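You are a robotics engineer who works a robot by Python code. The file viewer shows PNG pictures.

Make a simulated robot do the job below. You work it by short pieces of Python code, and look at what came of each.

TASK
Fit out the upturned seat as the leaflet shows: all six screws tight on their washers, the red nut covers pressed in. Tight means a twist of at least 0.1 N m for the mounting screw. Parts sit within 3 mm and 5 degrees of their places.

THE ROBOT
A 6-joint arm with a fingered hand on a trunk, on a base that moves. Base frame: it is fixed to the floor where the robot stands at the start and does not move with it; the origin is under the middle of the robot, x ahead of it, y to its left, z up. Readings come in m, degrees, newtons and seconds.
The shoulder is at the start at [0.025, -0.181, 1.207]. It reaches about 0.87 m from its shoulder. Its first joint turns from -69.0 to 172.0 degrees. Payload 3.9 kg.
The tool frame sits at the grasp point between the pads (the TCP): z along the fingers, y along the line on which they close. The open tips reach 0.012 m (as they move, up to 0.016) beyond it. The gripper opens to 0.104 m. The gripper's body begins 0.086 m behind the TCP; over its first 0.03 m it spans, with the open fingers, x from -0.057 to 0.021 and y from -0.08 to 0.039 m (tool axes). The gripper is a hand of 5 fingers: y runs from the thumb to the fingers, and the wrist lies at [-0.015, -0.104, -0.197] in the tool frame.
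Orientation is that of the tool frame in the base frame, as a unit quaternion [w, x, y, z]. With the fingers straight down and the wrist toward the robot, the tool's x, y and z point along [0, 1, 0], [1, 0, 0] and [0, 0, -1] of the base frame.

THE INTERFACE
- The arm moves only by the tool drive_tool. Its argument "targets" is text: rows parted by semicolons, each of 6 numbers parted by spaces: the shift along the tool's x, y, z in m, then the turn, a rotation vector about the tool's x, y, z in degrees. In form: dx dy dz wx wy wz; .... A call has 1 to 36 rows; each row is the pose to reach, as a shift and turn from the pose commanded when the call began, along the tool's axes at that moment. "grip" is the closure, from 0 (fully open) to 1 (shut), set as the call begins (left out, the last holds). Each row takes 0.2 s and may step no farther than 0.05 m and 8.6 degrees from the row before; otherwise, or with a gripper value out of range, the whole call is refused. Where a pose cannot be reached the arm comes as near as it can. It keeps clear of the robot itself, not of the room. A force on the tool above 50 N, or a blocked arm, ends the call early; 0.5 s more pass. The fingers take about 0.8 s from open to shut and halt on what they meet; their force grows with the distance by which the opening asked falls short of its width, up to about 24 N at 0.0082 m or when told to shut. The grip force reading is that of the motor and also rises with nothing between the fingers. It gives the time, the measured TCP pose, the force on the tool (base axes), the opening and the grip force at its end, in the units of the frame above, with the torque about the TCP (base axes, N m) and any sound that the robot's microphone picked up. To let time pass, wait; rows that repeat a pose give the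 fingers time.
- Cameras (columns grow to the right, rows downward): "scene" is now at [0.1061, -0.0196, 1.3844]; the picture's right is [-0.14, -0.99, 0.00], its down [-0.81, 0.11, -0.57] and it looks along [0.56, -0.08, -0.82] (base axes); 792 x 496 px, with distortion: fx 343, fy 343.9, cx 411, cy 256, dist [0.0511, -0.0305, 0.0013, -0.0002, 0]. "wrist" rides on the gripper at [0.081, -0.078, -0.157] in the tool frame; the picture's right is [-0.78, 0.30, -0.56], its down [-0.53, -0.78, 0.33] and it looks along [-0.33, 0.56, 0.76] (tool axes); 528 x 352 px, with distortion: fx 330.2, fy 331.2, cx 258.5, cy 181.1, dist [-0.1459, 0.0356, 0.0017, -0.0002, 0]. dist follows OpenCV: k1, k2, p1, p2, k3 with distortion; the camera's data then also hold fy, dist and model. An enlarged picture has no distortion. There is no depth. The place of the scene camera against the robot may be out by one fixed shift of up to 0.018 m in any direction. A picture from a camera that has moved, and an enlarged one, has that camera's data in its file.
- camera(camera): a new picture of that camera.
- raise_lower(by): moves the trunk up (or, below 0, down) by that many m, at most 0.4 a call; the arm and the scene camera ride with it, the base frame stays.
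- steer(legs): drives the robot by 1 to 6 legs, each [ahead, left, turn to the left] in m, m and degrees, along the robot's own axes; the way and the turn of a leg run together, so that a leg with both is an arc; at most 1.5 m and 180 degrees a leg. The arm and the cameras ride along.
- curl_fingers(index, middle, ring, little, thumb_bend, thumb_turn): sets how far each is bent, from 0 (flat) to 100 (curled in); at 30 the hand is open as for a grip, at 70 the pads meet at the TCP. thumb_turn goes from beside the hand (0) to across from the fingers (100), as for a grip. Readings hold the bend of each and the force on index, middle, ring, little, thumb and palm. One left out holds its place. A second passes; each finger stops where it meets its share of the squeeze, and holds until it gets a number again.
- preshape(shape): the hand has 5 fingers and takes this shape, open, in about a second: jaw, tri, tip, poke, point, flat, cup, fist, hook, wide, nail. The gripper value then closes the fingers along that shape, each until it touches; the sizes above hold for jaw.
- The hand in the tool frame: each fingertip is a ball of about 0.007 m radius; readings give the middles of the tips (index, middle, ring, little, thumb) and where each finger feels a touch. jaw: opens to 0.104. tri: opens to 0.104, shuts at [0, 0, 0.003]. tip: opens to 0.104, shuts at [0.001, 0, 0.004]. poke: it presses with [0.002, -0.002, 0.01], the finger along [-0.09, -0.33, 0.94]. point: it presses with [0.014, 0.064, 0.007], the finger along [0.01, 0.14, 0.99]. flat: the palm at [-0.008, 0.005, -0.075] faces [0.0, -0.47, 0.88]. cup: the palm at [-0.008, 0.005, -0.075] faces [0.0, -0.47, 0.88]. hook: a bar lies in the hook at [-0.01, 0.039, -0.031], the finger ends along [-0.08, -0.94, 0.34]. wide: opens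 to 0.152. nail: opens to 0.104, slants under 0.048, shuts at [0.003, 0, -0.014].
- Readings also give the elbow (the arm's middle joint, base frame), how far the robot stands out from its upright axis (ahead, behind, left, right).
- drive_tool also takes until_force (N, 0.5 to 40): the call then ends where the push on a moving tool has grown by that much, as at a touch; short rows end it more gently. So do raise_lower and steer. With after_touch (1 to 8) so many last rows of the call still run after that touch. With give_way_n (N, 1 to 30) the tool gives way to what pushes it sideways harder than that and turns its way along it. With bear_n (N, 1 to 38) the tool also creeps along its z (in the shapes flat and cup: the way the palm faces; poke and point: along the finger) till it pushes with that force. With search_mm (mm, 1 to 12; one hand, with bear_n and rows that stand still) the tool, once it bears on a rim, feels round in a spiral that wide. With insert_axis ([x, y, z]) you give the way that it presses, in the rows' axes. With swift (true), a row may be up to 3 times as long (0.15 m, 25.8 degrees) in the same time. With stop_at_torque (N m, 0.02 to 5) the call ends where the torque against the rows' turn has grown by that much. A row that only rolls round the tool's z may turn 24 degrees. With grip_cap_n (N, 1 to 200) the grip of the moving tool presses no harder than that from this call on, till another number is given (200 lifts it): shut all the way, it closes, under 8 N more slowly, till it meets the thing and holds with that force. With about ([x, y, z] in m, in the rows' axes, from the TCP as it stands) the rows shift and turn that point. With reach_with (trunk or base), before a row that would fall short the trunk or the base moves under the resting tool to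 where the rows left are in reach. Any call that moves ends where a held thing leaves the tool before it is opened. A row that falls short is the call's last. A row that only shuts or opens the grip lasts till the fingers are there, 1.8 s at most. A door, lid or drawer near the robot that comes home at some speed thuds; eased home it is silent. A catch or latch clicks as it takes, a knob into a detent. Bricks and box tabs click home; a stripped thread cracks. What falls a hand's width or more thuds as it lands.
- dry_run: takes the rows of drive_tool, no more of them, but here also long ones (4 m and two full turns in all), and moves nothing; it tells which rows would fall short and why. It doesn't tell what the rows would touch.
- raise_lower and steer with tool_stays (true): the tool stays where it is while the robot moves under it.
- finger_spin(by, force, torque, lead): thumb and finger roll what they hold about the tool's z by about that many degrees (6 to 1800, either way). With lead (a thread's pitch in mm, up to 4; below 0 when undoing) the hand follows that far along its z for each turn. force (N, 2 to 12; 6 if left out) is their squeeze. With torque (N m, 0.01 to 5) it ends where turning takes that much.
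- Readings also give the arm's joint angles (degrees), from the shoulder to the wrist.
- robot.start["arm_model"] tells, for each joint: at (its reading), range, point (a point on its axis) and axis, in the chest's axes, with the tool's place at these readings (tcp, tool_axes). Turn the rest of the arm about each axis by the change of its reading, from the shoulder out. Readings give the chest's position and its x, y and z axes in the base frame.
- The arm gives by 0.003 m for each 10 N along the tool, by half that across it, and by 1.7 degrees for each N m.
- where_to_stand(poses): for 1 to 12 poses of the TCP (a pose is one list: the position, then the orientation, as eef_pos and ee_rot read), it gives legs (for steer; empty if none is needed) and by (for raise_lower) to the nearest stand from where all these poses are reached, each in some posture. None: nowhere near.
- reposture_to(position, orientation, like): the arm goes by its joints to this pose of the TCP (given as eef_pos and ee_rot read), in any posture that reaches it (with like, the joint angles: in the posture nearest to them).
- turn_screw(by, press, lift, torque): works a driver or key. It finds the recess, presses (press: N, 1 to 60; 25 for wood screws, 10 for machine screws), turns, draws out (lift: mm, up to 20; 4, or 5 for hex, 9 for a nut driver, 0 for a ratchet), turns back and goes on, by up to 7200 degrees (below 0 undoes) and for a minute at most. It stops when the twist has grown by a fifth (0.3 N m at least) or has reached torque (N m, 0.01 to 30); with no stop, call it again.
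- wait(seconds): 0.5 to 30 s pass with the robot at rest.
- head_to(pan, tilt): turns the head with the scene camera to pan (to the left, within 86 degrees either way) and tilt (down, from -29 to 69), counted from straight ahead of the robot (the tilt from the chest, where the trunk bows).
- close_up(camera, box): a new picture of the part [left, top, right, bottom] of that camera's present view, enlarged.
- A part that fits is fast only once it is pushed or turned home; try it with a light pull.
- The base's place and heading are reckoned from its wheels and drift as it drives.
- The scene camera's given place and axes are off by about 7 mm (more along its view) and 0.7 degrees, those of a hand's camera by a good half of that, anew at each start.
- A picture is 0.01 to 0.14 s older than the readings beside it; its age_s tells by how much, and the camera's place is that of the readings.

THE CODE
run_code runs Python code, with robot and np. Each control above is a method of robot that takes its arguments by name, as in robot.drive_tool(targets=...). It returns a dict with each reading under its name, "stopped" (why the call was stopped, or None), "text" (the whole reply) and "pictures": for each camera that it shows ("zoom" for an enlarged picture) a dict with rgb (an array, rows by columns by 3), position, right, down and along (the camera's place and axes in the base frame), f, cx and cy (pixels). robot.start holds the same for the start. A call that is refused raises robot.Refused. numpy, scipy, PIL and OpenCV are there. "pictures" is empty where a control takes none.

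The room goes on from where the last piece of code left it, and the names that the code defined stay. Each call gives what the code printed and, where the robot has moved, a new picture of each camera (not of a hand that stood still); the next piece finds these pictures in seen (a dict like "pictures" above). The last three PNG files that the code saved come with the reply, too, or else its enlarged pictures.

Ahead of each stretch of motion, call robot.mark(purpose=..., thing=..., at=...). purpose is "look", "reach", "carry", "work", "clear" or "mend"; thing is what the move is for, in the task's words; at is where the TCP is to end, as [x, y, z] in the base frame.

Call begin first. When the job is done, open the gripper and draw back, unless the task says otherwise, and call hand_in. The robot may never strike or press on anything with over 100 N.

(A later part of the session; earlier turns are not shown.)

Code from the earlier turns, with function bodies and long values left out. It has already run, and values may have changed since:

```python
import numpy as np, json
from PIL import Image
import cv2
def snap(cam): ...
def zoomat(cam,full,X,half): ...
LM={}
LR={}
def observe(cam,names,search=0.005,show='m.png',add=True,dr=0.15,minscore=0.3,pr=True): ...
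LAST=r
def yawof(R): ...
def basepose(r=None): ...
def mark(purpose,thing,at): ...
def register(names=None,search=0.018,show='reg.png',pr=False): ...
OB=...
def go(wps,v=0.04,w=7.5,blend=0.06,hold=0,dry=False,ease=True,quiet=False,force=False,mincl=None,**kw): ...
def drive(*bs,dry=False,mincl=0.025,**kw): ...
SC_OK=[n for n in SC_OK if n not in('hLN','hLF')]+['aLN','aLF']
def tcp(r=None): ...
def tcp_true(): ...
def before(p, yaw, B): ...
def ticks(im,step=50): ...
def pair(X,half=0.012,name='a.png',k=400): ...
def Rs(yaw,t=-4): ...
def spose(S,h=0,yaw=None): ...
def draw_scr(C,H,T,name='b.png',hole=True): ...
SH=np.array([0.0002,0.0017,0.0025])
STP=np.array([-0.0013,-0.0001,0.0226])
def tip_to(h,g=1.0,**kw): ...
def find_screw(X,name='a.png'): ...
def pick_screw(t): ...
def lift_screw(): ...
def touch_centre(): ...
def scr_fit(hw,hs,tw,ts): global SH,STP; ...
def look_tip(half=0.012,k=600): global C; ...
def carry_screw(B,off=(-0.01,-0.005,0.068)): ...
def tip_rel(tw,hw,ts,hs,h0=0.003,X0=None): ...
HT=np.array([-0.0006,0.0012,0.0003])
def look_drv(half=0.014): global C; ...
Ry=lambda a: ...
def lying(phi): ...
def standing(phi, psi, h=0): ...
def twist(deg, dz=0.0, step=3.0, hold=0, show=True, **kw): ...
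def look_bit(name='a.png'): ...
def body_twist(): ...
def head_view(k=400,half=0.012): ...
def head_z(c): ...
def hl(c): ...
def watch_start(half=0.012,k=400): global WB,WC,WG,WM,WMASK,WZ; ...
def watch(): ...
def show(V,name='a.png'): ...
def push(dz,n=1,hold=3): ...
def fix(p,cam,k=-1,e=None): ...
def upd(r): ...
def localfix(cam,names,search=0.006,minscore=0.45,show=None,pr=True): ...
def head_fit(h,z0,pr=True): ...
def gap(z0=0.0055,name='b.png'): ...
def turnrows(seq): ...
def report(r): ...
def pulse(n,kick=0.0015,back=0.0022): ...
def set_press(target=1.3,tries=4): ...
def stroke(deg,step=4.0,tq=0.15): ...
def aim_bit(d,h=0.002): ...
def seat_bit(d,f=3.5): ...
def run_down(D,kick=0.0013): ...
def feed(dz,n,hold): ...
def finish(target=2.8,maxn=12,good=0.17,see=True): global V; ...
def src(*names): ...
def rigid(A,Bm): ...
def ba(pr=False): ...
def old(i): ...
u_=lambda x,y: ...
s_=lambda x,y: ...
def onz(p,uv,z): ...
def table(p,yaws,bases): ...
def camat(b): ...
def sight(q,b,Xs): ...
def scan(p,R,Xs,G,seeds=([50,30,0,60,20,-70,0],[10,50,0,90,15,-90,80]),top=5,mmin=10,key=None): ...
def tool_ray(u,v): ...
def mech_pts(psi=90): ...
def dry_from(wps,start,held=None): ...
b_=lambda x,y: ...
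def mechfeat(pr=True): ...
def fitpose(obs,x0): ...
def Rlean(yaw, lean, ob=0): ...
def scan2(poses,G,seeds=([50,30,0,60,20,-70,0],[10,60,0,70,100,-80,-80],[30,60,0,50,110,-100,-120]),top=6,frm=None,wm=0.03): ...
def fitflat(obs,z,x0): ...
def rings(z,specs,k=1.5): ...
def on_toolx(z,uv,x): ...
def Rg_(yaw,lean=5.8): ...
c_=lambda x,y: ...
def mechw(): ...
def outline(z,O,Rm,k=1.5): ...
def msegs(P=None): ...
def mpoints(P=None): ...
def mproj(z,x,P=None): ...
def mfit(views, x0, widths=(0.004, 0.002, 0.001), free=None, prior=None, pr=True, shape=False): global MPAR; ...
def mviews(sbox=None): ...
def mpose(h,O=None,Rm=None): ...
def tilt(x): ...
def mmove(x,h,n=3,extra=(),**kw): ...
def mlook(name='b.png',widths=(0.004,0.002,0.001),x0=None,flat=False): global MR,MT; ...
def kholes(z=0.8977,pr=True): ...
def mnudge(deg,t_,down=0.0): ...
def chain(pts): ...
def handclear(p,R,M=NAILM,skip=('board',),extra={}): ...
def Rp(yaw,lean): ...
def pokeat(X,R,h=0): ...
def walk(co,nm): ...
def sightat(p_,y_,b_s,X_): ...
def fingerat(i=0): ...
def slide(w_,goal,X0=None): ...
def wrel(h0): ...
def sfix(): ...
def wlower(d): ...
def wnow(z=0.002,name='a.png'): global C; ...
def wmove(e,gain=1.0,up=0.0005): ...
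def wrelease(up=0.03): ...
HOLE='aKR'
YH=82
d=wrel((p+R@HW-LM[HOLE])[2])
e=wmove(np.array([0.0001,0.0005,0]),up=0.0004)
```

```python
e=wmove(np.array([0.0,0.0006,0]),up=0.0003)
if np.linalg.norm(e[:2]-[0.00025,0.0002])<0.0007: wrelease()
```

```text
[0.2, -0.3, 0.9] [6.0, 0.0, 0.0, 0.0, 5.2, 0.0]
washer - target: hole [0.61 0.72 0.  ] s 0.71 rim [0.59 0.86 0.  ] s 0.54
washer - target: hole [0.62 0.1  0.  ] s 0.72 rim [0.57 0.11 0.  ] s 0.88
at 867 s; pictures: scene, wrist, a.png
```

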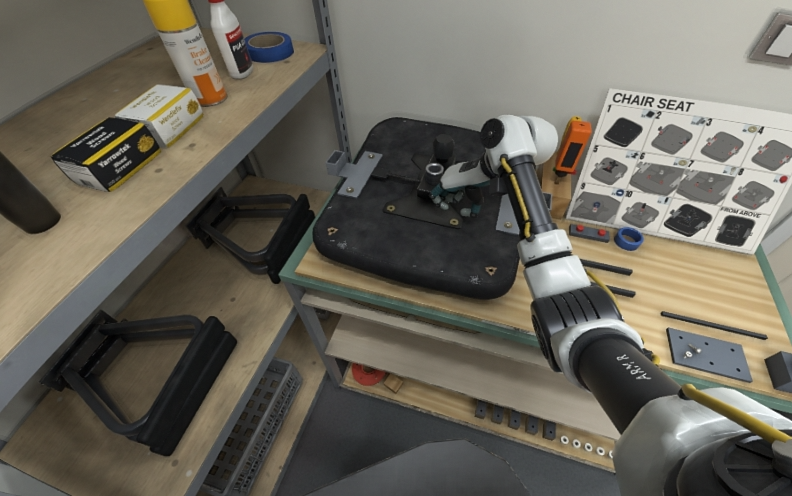

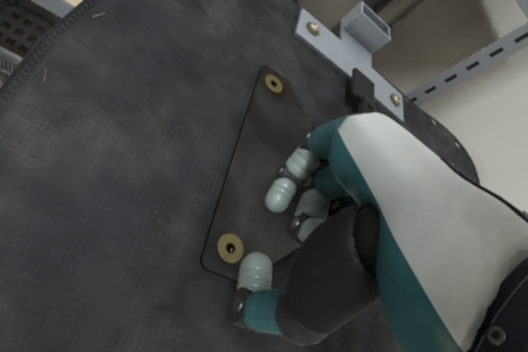

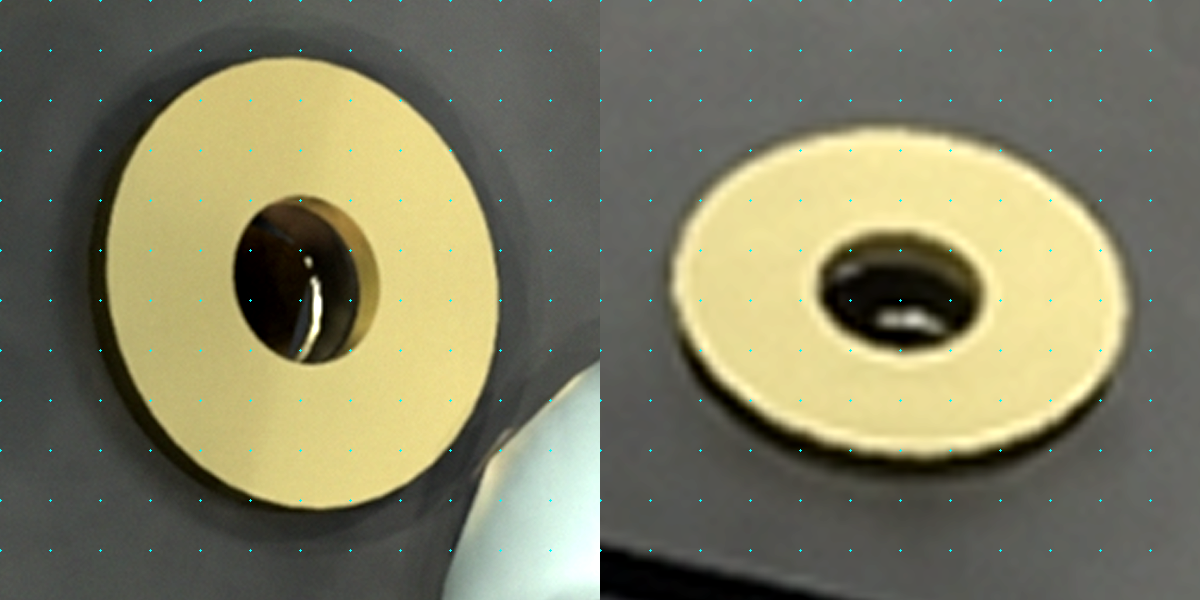

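```python
sfix();Zp=zoomat('scene',snap('scene'),[0.435,-0.185,0.825],0.05)
Image.fromarray(ticks(cv2.resize(Zp['rgb'],None,fx=2,fy=2,interpolation=cv2.INTER_CUBIC))).save('a.png')
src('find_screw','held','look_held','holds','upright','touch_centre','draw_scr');print(HT,SH,STP,[ (n,LM[n]) for n in('s1','s2','s3','s4','s5','s6')])
```

```text
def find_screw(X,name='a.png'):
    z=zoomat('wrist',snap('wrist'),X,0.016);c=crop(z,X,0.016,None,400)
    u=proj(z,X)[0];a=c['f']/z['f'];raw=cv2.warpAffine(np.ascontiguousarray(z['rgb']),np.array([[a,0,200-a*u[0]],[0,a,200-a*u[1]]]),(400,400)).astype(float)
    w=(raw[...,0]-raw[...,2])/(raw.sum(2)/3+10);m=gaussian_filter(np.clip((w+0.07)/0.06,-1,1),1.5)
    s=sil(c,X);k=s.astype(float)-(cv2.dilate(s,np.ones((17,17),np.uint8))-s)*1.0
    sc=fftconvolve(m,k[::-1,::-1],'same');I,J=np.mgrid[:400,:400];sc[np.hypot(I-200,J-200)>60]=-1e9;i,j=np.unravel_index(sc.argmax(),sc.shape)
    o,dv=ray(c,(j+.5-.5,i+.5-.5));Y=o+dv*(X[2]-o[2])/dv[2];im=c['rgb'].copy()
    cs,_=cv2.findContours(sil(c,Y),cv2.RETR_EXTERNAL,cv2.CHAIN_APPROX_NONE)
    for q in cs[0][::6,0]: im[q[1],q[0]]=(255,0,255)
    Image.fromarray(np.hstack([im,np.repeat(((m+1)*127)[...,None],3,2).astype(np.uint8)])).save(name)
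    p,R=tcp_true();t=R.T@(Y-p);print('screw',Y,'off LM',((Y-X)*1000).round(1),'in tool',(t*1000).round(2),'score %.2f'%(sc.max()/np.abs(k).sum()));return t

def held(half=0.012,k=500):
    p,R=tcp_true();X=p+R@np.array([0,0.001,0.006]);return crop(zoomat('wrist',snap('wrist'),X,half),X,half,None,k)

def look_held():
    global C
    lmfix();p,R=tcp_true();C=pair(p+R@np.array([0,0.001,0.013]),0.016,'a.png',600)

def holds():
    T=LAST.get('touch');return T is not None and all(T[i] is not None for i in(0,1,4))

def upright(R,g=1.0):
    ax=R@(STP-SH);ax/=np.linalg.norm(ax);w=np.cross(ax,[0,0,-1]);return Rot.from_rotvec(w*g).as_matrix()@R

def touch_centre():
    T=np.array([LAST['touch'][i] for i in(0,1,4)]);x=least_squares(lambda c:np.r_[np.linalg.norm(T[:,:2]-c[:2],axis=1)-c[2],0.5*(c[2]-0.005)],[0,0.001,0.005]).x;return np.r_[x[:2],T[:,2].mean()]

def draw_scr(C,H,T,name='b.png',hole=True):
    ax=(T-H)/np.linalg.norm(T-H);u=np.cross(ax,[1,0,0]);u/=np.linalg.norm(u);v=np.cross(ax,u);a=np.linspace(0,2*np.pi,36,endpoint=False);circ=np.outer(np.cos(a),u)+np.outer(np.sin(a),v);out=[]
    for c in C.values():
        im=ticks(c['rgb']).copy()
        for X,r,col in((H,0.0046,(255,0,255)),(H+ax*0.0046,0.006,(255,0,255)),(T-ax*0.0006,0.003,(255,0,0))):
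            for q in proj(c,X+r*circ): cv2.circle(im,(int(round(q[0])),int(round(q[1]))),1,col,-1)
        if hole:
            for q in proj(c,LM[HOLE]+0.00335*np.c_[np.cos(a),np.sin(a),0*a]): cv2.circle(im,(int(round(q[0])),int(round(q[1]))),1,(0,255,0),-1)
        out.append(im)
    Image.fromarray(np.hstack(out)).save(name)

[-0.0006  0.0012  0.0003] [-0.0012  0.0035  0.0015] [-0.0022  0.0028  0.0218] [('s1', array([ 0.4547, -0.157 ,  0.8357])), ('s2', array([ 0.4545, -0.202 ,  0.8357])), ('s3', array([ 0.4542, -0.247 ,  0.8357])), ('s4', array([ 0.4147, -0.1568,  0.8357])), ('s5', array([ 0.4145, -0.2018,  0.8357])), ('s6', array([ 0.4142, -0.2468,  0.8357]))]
at 867 s; pictures: a.png
```

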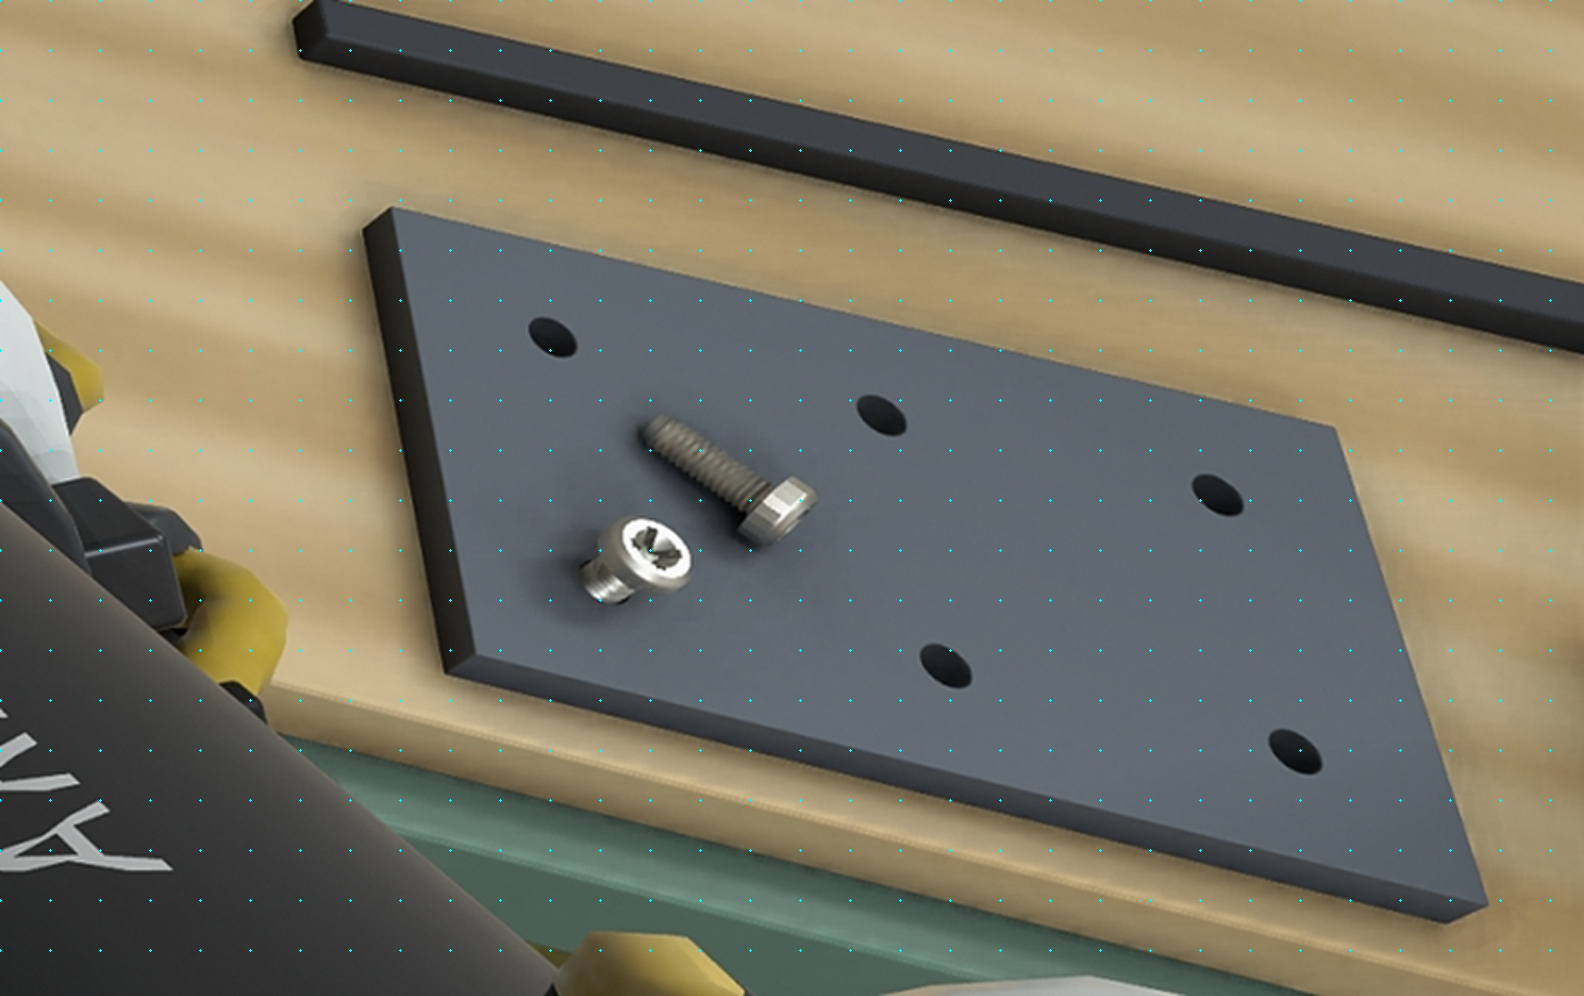

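```python
for k_ in(1,2,3,5,6): LM['o%d'%k_]=np.r_[LM['s%d'%k_][:2],0.8218];LR['o%d'%k_]=(0.0035,1)
o=observe('scene',['o1','o2','o3','o5','o6','s4'],search=0.003,add=False,dr=0.1,show=None)
print('head band',onz(Zp,b_(772,510),0.8272),'tip',onz(Zp,b_(655,432),0.8248))
yaws=[20,35,50,65]
table(LM['s4'],yaws,[(0.003,0.245,-6),(-0.04,0.25,0),(-0.08,0.25,5),(-0.08,0.2,10),(-0.12,0.2,10),(-0.12,0.15,15),(-0.08,0.25,-5)])
```

```text
o1 [ 0.4559 -0.1582  0.8218] d(mm)=[ 1.18 -1.22] r=3.27 s=0.95
o2 [ 0.4557 -0.2034  0.8218] d(mm)=[ 1.2  -1.43] r=3.26 s=0.95
o3 [ 0.4555 -0.2485  0.8218] d(mm)=[ 1.24 -1.56] r=3.26 s=0.95
o5 [ 0.4155 -0.2032  0.8218] d(mm)=[ 1.03 -1.41] r=3.27 s=0.95
o6 [ 0.4154 -0.2484  0.8218] d(mm)=[ 1.2  -1.65] r=3.26 s=0.95
s4 [ 0.4147 -0.1568  0.8357] d(mm)=[ 0.02 -0.02] r=4.37 s=0.64
head band [ 0.4311 -0.1804  0.8272] tip [ 0.4413 -0.1681  0.8248]
(0.003, 0.245, -6)  21/ 93  23/ 72  26/ 47  23/ 27
(-0.04, 0.25, 0)  20/ 93  22/ 72  25/ 47  26/ 27
(-0.08, 0.25, 5)  19/ 93  21/ 72  24/ 47  25/ 27
(-0.08, 0.2, 10)  15/ 93  16/ 72  19/ 47  22/ 27
(-0.12, 0.2, 10)  20/ 93  21/ 72  24/ 47  25/ 27
(-0.12, 0.15, 15)  16/ 93  17/ 72  19/ 47  23/ 27
(-0.08, 0.25, -5)  29/ 93  30/ 72  30/ 47  22/ 27
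at 867 s; pictures: 4481_zoom.png, 4482_zoom.png, 4483_zoom.png
```

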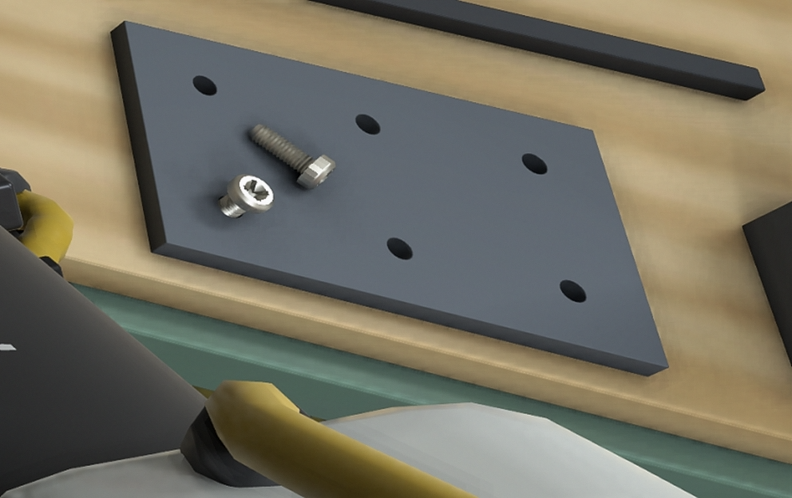

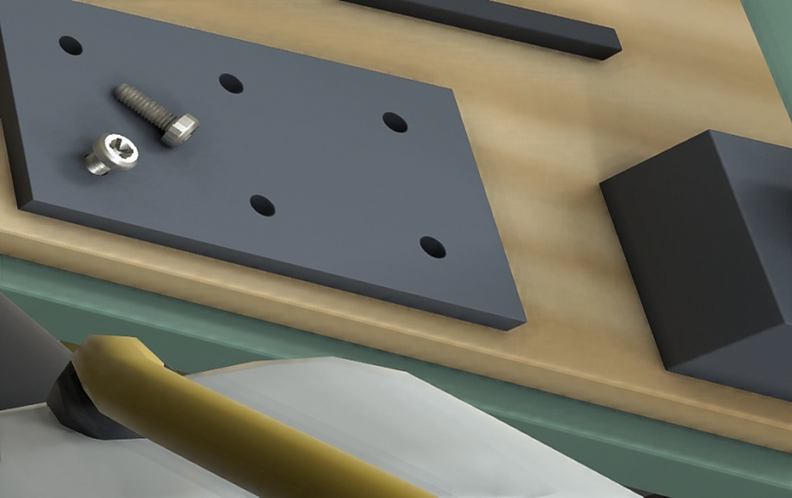

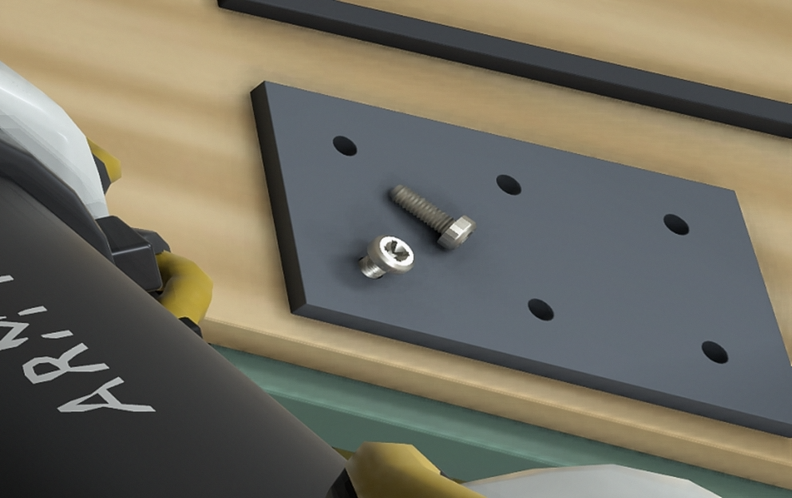

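```python
for k_ in(1,2,3,5,6): LM['o%d'%k_][2]=0.8238;LR['o%d'%k_]=(0.00327,1)
o=observe('scene',['o1','o2','o3','o5','o6'],search=0.003,add=False,dr=0.05,show=None)
for n in o: LM[n]=o[n]['C']
SC_OK[:]=['s4','cL','cR','vKL','vKR','o1','o2','o3','o5','o6']
OB['scrplate']=((0.398,-0.268,0.8),(0.472,-0.136,0.824))
S,YS='s4',50;BS=(-0.08,0.25,0)
robot.mark(purpose='reach',thing='screw for the mechanism',at=spose(S).tolist())
P_=spose(S)+[0,0.02,0];P_[2]=0.96;pb,yb=before(P_,YS+3,BS);p,R=tcp();print(pb,yb)
go([(np.r_[p[:2]+[-0.005,-0.015],0.95],R),(pb,Rs(yb))],quiet=True)
r=upd(robot.preshape(shape='tri'))
drive(BS);register(show=None);ba(pr=True)
go([(spose(S,0.05),Rs(YS)),(spose(S,0.019),Rs(YS))],grip=0.78)
localfix('wrist',['s4','o1','o2','o3','o5','o6'],0.006,0.6)
t=find_screw(LM[S]);print(LAST['fingertips'])
```

```text
o1 [ 0.4545 -0.1569  0.8238] d(mm)=[-0.26  0.08] r=3.25 s=0.94
o2 [ 0.4543 -0.2019  0.8238] d(mm)=[-0.23  0.05] r=3.26 s=0.94
o3 [ 0.4541 -0.2469  0.8238] d(mm)=[-0.14  0.09] r=3.24 s=0.94
o5 [ 0.4143 -0.2017  0.8238] d(mm)=[-0.15  0.1 ] r=3.25 s=0.94
o6 [ 0.4142 -0.2467  0.8238] d(mm)=[-0.09  0.05] r=3.24 s=0.94
[0.5481 0.2342 0.96  ] 89.48307986010488
sweep clearance 0.117 hand-sockR at step 4, base max x -0.079, tcp x max 0.549 end [ 0.414 -0.138  0.963] yaw 53 | base [-0.0783  0.2519 -1.4169]
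t=871.9 p=[ 0.4081 -0.1457  0.9625] yaw=52.19 tilt=[2.46 3.04] F=[0.2, 0.4, 0.4] T=[0.01, -0.02, -0.02] w=0.1038 gf=0.0 ff=[0.0, 0.1, 0.0, 0.0, 0.0, 0.0] q=[26, 44, 0, 91, 76, -88, -46] cz=1.273 stop=None
   > stops so far: 1
registered on 10/10: shift at base [-0.9 -4. ] mm, turn 0.70 deg, rms 0.14 mm; out: []
stand [-4.4  0.6  3.2] max res 0.7
t=873.3 p=[ 0.413  -0.1563  0.8544] yaw=50.35 tilt=[2.57 3.21] F=[-1.0, 0.7, 0.9] T=[0.0, 0.01, -0.01] w=0.0262 gf=4.9 ff=[0.1, 0.0, 0.0, 0.0, 0.0, 0.0] q=[23, 38, 0, 78, 70, -80, -58] cz=1.273 stop=None
   > joints allow a turn about the tool's z of: [210.0, -50.0]
   > stops so far: 1
localfix wrist ['s4', 'o1', 'o5'] e/sig [ 2.  -1.6  0.9  2.2  1.9  0.2] max res 0.9
screw [ 0.4147 -0.1567  0.8357] off LM [0.  0.1 0. ] in tool [-1.67 -3.52 19.27] score 0.81
[[0.0083, 0.0187, 0.005], [-0.009, 0.0198, 0.0036], [-0.0256, -0.0071, -0.0553], [-0.0377, -0.0081, -0.0621], [-0.0004, -0.0215, 0.0029]]
at 873 s; pictures: scene, wrist, a.png
```

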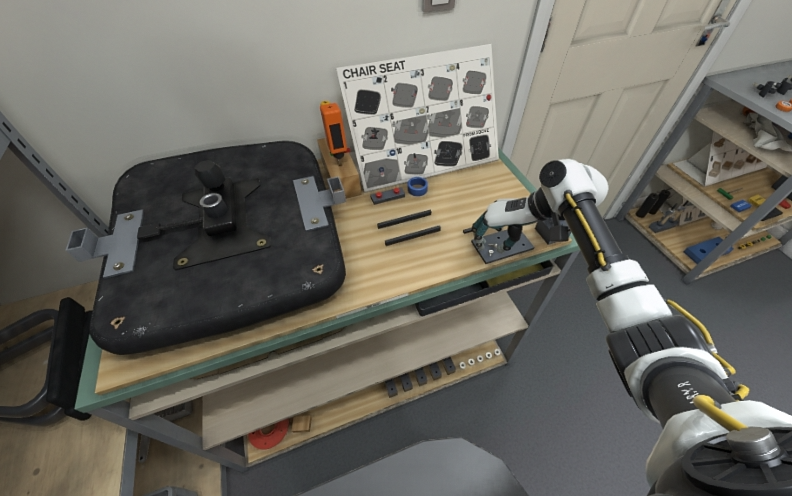

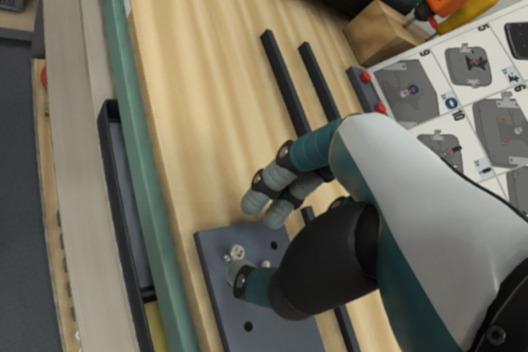

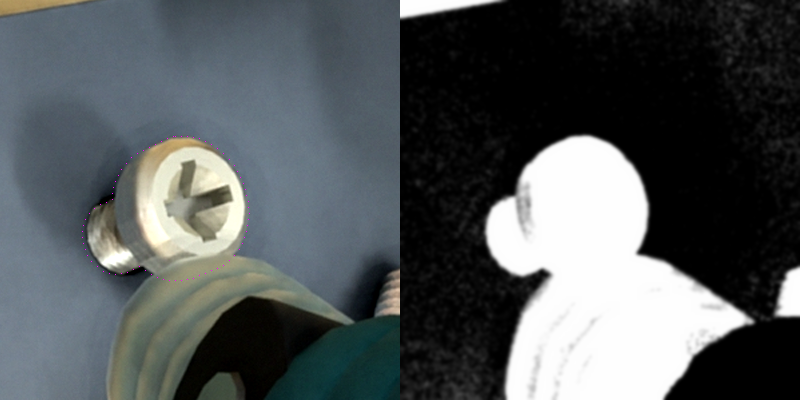

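```python
ok=pick_screw(t);print(ok,tcp_true()[0],LAST['fingertips'])
```

```text
t=874.5 p=[ 0.4133 -0.1594  0.8355] yaw=50.27 tilt=[2.63 3.22] F=[-1.2, -0.8, 2.2] T=[-0.01, 0.03, 0.0] w=0.0236 gf=0.0 ff=[0.0, 0.0, 0.0, 0.1, 1.8, 0.1] q=[23, 37, 0, 75, 70, -78, -61] cz=1.273 stop=None
   > touch: [-, -, -, -, [0.0038, -0.0231, 0.0123]]
   > joints allow a turn about the tool's z of: [210.0, -40.0]
   > stops so far: 1
t=876.0 p=[ 0.413  -0.1595  0.8351] yaw=50.28 tilt=[2.6  3.24] F=[-0.3, 0.1, 0.9] T=[0.05, 0.01, 0.0] w=0.0003 gf=4.0 ff=[3.1, 3.8, 0.0, 0.1, 5.6, 0.1] q=[23, 37, 0, 75, 70, -78, -61] cz=1.273 stop=None
   > mean force: [-0.44, -0.47, 1.74]
   > touch: [[0.0049, 0.0049, 0.0048], [-0.0055, 0.0065, 0.0037], -, -, [0.0003, -0.0025, 0.0048]]
   > joints allow a turn about the tool's z of: [210.0, -40.0]
   > stops so far: 1
   tips [[0.009, 0.0088, 0.0052], [-0.0086, 0.0088, 0.005], [-0.0241, -0.0074, -0.0593], [-0.035, -0.008, -0.0654], [-0.0004, -0.0081, 0.0026]]
[[0.0049, 0.0049, 0.0048], [-0.0055, 0.0065, 0.0037], None, None, [0.0003, -0.0025, 0.0048]]
True [ 0.413  -0.1595  0.8351] [[0.009, 0.0088, 0.0052], [-0.0086, 0.0088, 0.005], [-0.0241, -0.0074, -0.0593], [-0.035, -0.008, -0.0654], [-0.0004, -0.0081, 0.0026]]
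at 876 s; pictures: scene, wrist, a.png
```

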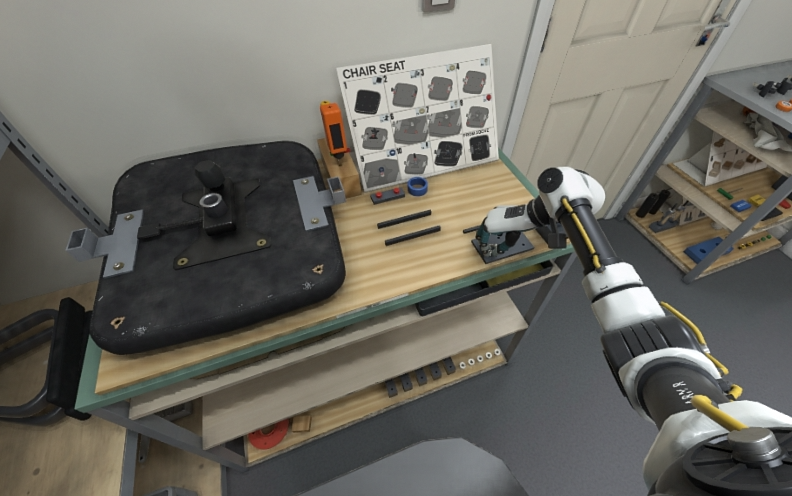

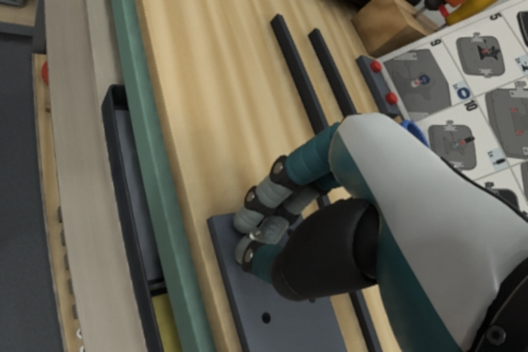

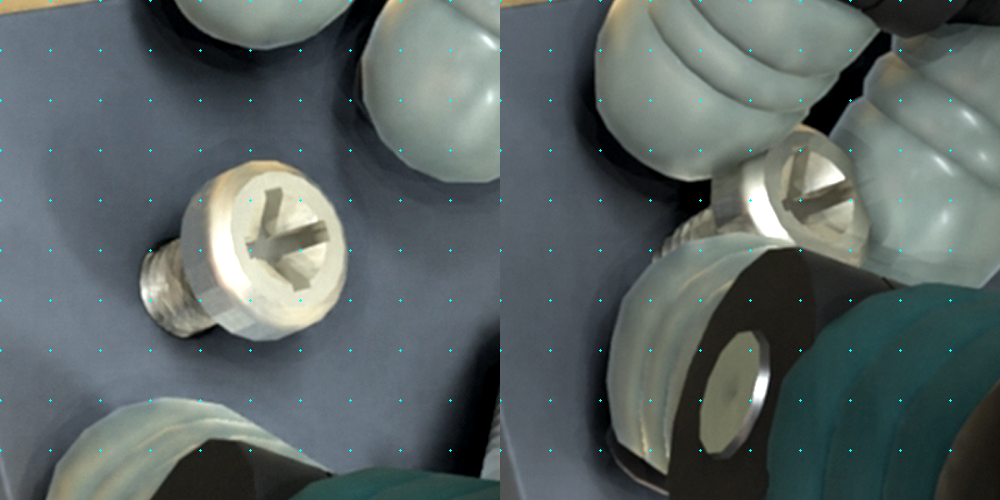

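```python
import inspect
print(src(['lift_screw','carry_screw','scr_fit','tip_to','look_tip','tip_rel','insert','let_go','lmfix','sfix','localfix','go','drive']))
print(tcp(), basepose(), S, YS, HOLE, YH)
```

```text
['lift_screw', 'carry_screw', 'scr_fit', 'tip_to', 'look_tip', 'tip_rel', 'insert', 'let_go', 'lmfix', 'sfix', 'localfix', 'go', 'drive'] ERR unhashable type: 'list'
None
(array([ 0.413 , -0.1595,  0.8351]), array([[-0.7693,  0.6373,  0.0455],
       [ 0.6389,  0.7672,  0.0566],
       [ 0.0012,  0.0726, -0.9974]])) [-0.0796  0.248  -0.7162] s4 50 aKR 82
at 876 s; pictures: none, as the robot has not moved
```

```python
from PIL import Image
a=robot.camera(camera='scene')['pictures']['scene']['rgb'];Image.fromarray(a).resize((1584,992)).save('a.png')
b=robot.camera(camera='wrist')['pictures']['wrist']['rgb'];Image.fromarray(b).resize((1056,704)).save('b.png')
```

```text
at 876 s; pictures: a.png, b.png
```

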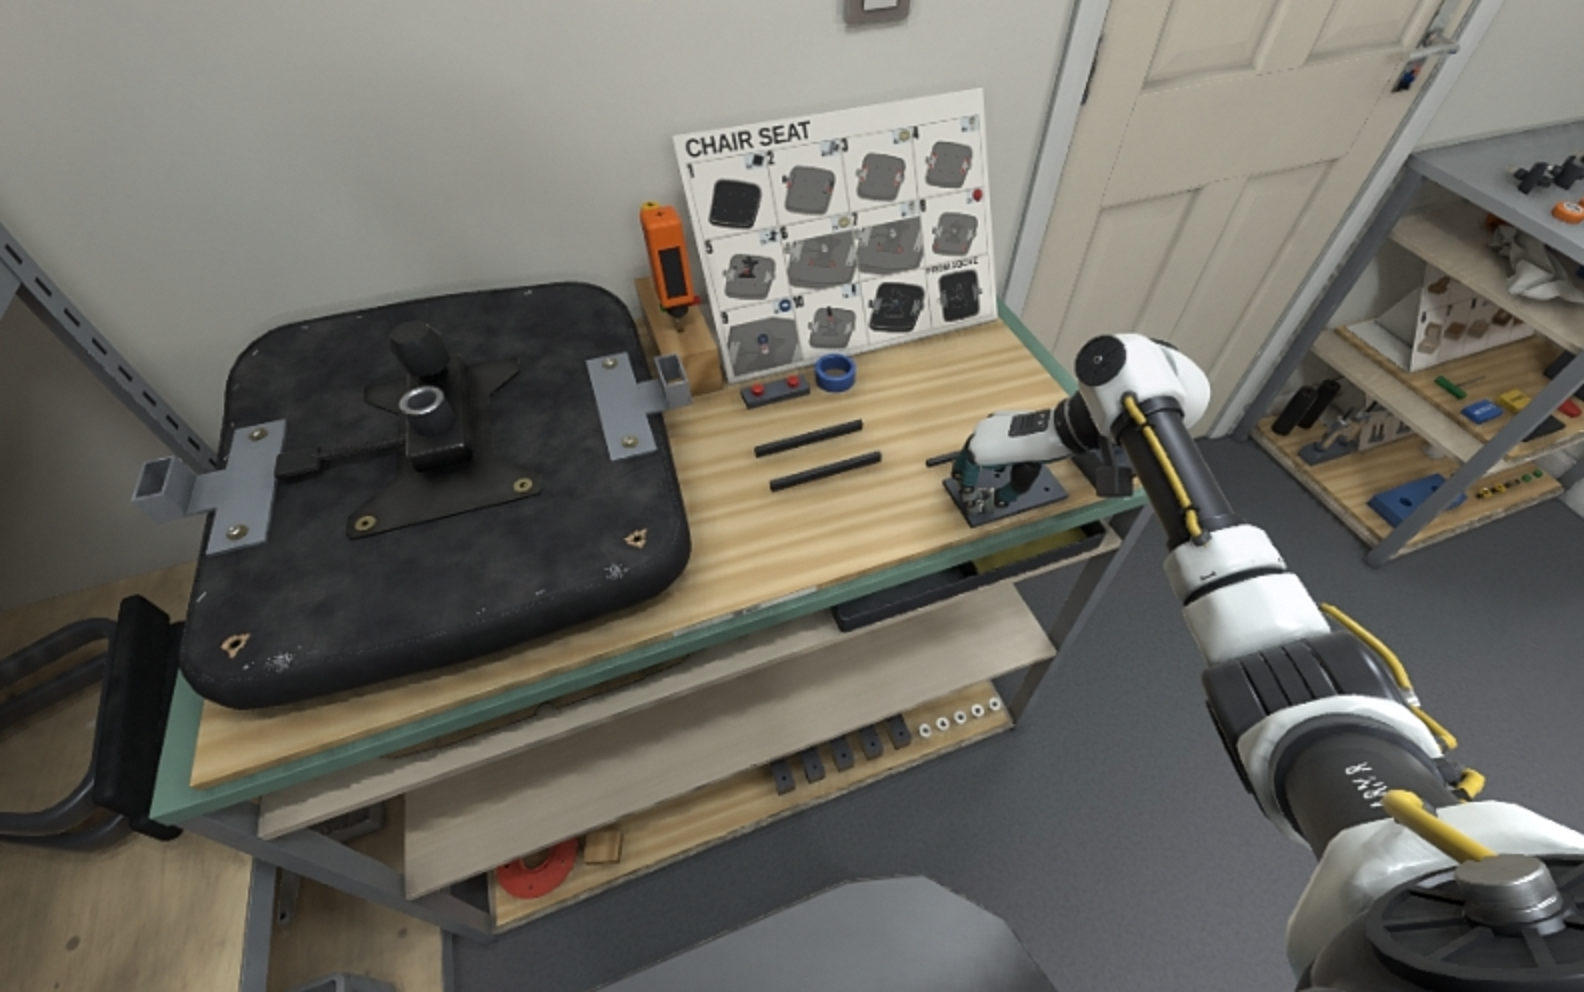

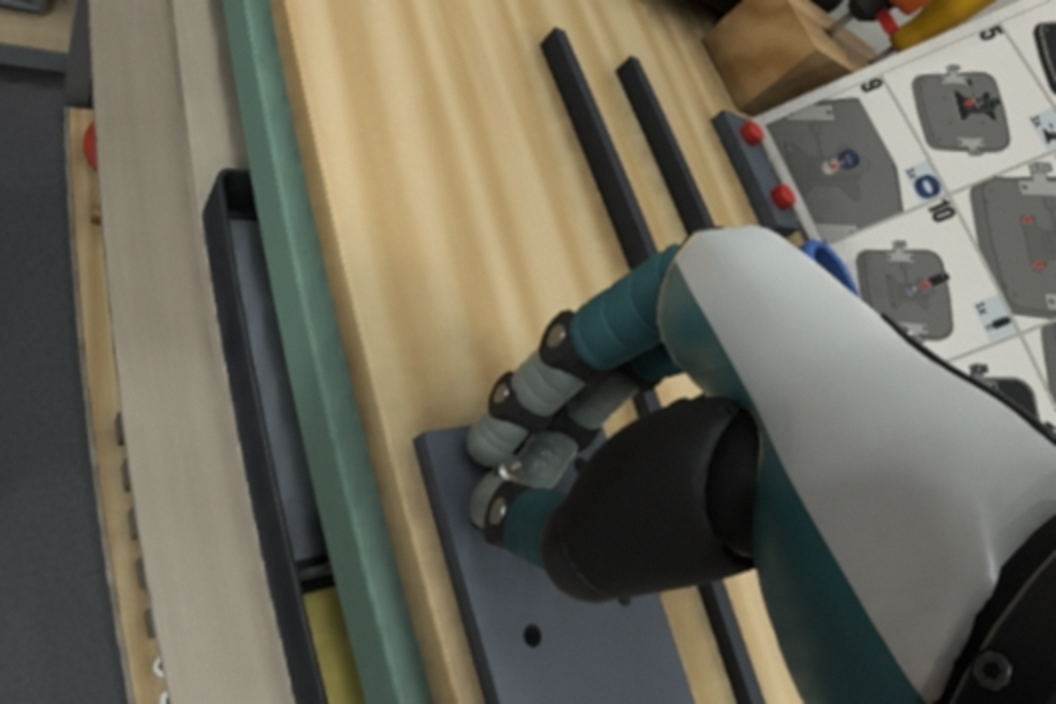

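```python
HOLE='vKL'
for B in [(-0.08,0.25,36),(-0.08,0.25,39),(-0.08,0.25,42),(-0.08,0.25,33)]:
    print(B,[(y,sightat(LM[HOLE]+[0,0,0.025],Rs(y),B,LM[HOLE]+[0,0,0.003])) for y in (78,83,88,93,98)])
```

```text
(-0.08, 0.25, 36) [(78, (18, 36)), (83, (19, 42)), (88, (19, 46)), (93, (20, 46)), (98, (20, 45))]
(-0.08, 0.25, 39) [(78, (22, 40)), (83, (23, 47)), (88, (23, 51)), (93, (23, 54)), (98, (24, 51))]
(-0.08, 0.25, 42) [(78, (26, 41)), (83, (27, 50)), (88, (27, 57)), (93, (27, 59)), (98, (27, 60))]
(-0.08, 0.25, 33) [(78, (15, 33)), (83, (15, 38)), (88, (16, 41)), (93, (16, 40)), (98, (11, 42))]
at 876 s; pictures: none, as the robot has not moved
```

```python
YH=88;BK=(-0.08,0.25,39)
mark('carry','screw',LM[HOLE]+[0,0,0.014])
ok=lift_screw();print(ok)
SC_OK.remove('s4');LM['o4']=np.array([LM['s4'][0],LM['s4'][1],0.8238]);LR['o4']=LR['o1']
p,R=tcp();C=pair(p+R@np.array([0,0.001,0.013]),0.03,'a.png',600)
pb,yb=before(LM[HOLE]+(-0.01,-0.005,0.068),YH,BK);print(pb,yb)
go([(p+[0.01,0.03,0.06],Rs(yawof(R)+8)),(pb,Rs(yb))],dry=True)
```

```text
t=877.8 p=[ 0.4113 -0.1627  0.867 ] yaw=50.25 tilt=[2.75 3.15] F=[-0.2, -0.1, 0.0] T=[-0.03, 0.02, 0.0] w=0.0003 gf=3.7 ff=[3.7, 4.0, 0.1, 0.1, 4.7, 0.1] q=[22, 40, 0, 80, 72, -80, -57] cz=1.273 stop=None
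   > touch: [[0.0043, 0.0051, 0.0053], [-0.0036, 0.0038, 0.0042], -, -, [-0.0002, -0.0035, 0.0031]]
   > joints allow a turn about the tool's z of: [190.0, -50.0]
   > stops so far: 1
[[0.0043, 0.0051, 0.0053], [-0.0036, 0.0038, 0.0042], None, None, [-0.0002, -0.0035, 0.0031]] [[0.0095, 0.0065, 0.0044], [-0.0083, 0.0064, 0.004], [-0.024, -0.006, -0.0621], [-0.0361, -0.0068, -0.0676], [0.0011, -0.0086, 0.0028]]
True
[0.55   0.006  0.9672] 48.28377391776712
rows 8, model err 0.0000, quality 22 (end 24), clearance 0.061 wrist-column at step 0, end q [49, 12, 0, 69, 41, -89, -46]
every row is in reach
at 878 s; pictures: scene, wrist, a.png
```

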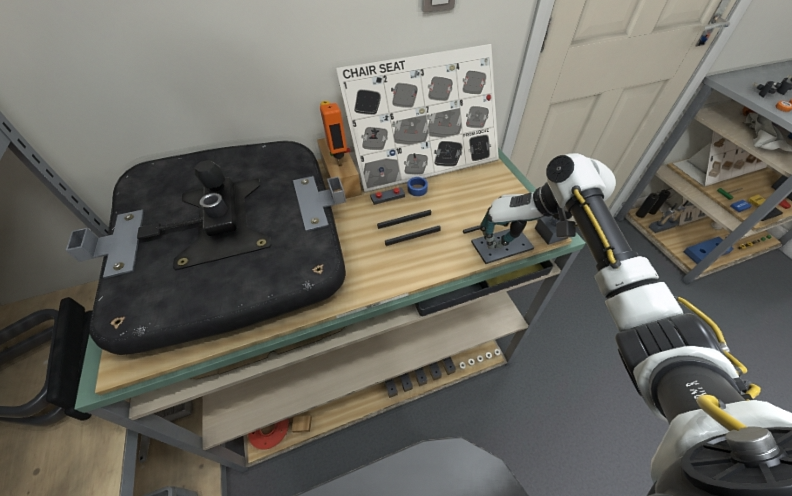

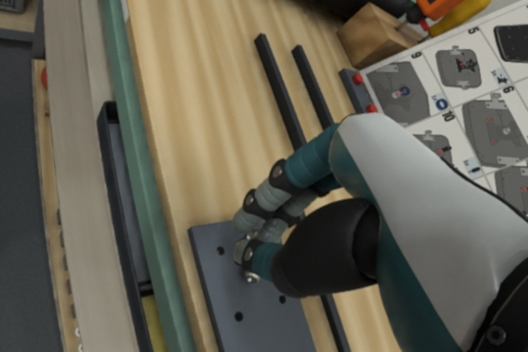

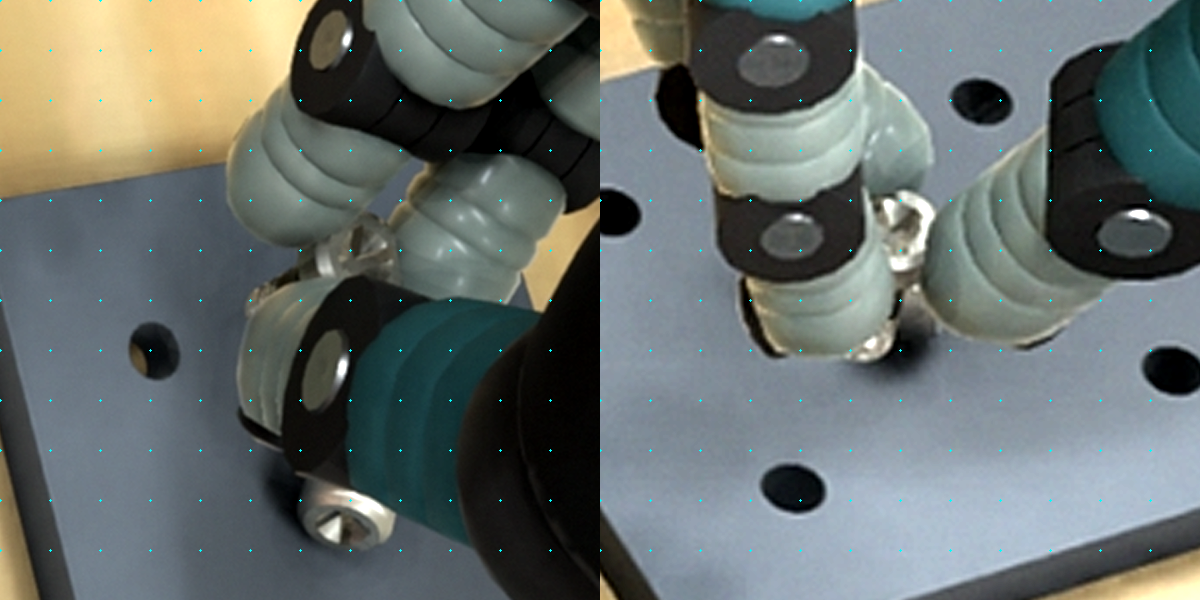

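```python
def lmfix():
    N=[n for n in['cR','cL','vKL','vKR'] if n in SC_OK]
    localfix('wrist',N,0.005,0.55);localfix('scene',N,0.003,0.6,pr=False)
carry_screw(BK)
```

```text
[[0.0035, 0.0045, 0.0049], [-0.0042, 0.0054, 0.0054], None, None, [0.0008, -0.0025, 0.0038]]
sweep clearance 0.088 hand-hub at step 15, base max x -0.080, tcp x max 0.597 end [0.561 0.466 0.966] yaw 88 | base [-0.0776  0.2472 39.7838]
t=882.6 p=[0.555  0.4757 0.9663] yaw=88.76 tilt=[-0.22  3.85] F=[0.0, 1.0, 0.2] T=[-0.04, 0.01, 0.0] w=0.0003 gf=4.2 ff=[4.1, 4.7, 0.0, 0.0, 4.9, 0.1] q=[49, 12, 0, 69, 40, -90, -46] cz=1.272 stop=None
   > touch: [[0.0045, 0.0045, 0.0054], [-0.0054, 0.0043, 0.0057], -, -, [-0.0001, -0.0028, 0.004]]
   > stops so far: 1
registered on 7/7: shift at base [1.5 3.9] mm, turn -0.99 deg, rms 0.08 mm; out: []
t=883.6 p=[0.5684 0.4703 0.9384] yaw=87.75 tilt=[0.03 4.1 ] F=[-0.3, -0.9, 0.6] T=[0.01, 0.03, 0.0] w=0.0003 gf=4.2 ff=[4.3, 4.7, 0.0, 0.0, 4.9, 0.0] q=[49, 11, 0, 63, 40, -85, -50] cz=1.272 stop=None
   > touch: [[0.0034, 0.0042, 0.0054], [-0.0051, 0.0054, 0.0049], -, -, [-0.0005, -0.0038, 0.0042]]
   > joints allow a turn about the tool's z of: [140.0, -20.0]
   > stops so far: 1
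localfix wrist ['cL', 'vKL'] e/sig [-0.5  0.1  0.4 -0.1 -0.7  0.3] max res 0.4
[[0.0034, 0.0042, 0.0054], [-0.0051, 0.0054, 0.0049], None, None, [-0.0005, -0.0038, 0.0042]]
at 884 s; pictures: scene, wrist, a.png
```

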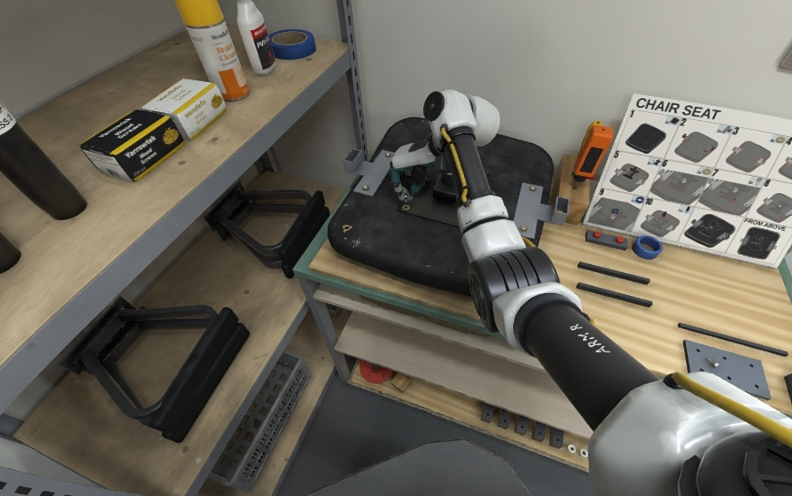

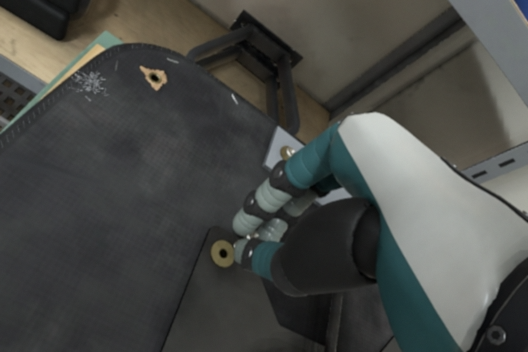

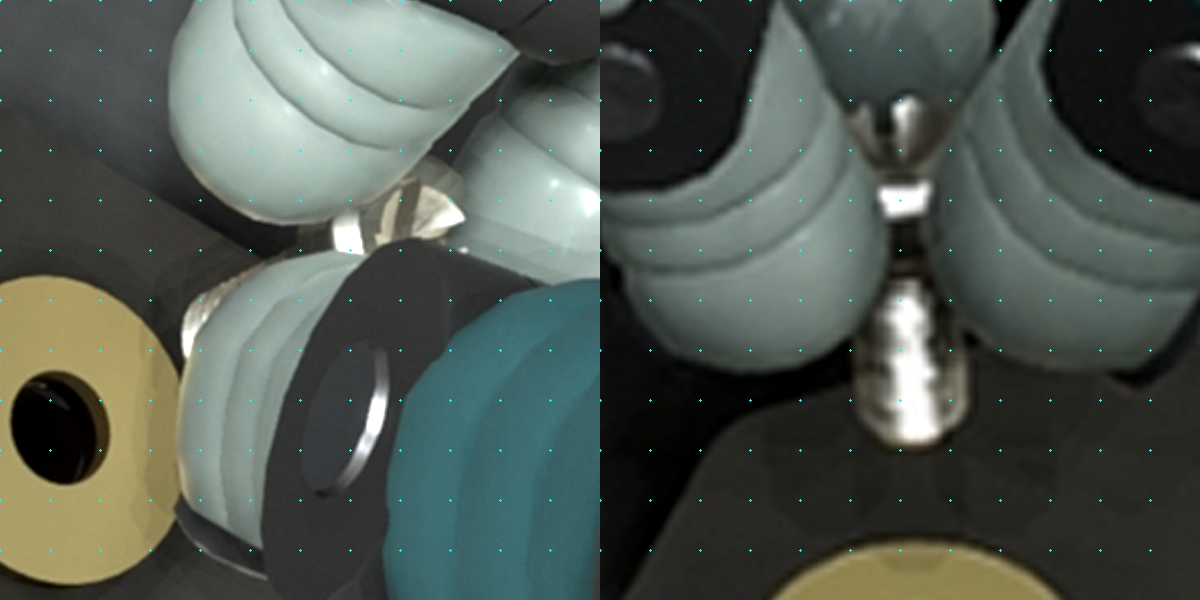

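```python
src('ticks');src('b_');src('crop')
print(SH*1000,STP*1000)
scr_fit((413,205),(906-600,125),(222,332),(913-600,405))
p,R=tcp_true();draw_scr(C,p+R@SH,p+R@STP,'b.png')
```

```text
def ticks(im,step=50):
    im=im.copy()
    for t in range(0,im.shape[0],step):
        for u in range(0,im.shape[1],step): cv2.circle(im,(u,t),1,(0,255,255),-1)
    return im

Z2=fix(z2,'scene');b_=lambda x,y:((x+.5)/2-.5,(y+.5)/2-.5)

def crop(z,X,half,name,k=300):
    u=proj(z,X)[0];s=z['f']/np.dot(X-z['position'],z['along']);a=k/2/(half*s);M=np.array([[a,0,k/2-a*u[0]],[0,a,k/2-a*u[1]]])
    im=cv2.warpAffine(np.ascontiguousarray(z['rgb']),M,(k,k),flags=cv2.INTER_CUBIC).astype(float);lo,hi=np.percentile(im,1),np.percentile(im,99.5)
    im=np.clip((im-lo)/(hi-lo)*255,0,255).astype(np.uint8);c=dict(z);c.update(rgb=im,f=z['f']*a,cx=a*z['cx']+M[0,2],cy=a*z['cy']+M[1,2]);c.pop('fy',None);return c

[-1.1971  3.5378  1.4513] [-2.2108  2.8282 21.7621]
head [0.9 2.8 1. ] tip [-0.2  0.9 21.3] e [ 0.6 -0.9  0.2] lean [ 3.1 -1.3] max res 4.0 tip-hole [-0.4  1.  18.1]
at 884 s; pictures: b.png
```

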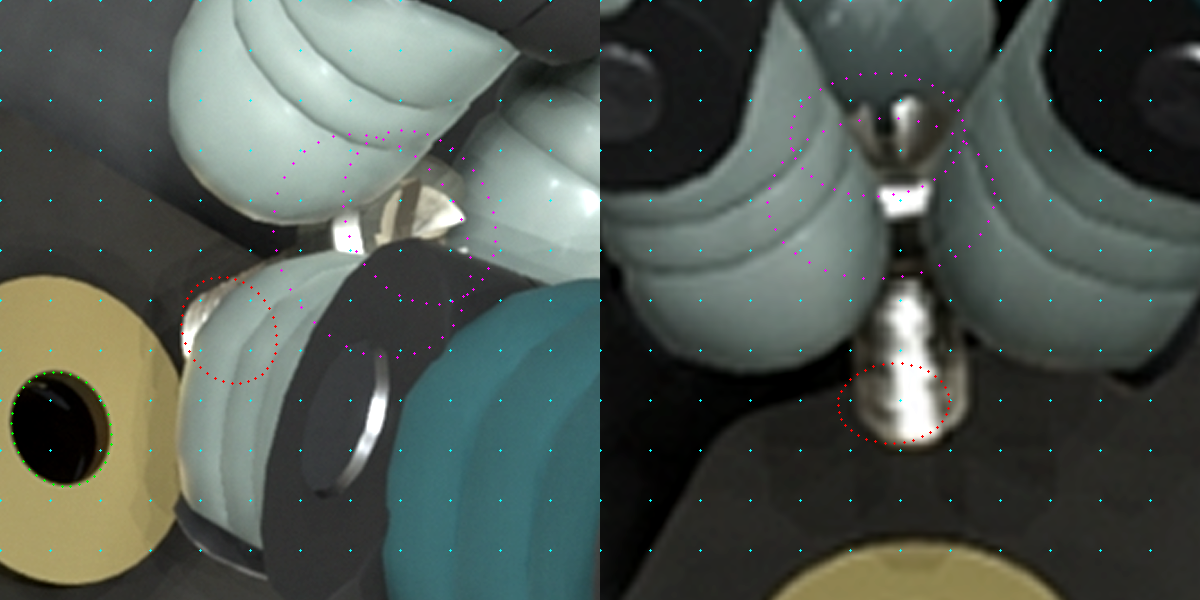

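```python
tip_to(0.003,0.8,v=0.02);look_tip()
```

```text
t=884.6 p=[0.5697 0.4685 0.9217] yaw=87.56 tilt=[-2.32  5.07] F=[-0.2, 0.4, 0.2] T=[0.04, -0.04, -0.01] w=0.0003 gf=3.5 ff=[4.2, 4.7, 0.0, 0.0, 4.9, 0.0] q=[50, 12, 0, 58, 43, -84, -51] cz=1.272 stop=None
   > touch: [[0.0041, 0.0041, 0.0048], [-0.0048, 0.0043, 0.0054], -, -, [0.0008, -0.0029, 0.0046]]
   > joints allow a turn about the tool's z of: [140.0, -20.0]
   > stops so far: 1
localfix wrist ['cL'] e/sig [ 1.1  0.5  0.4 -0.4  0.4  0.5] max res 0.2
localfix: nothing seen
tip-hole [-0.33  0.9   1.85] [[0.0041, 0.0041, 0.0048], [-0.0048, 0.0043, 0.0054], None, None, [0.0008, -0.0029, 0.0046]]
at 885 s; pictures: scene, wrist, b.png
```

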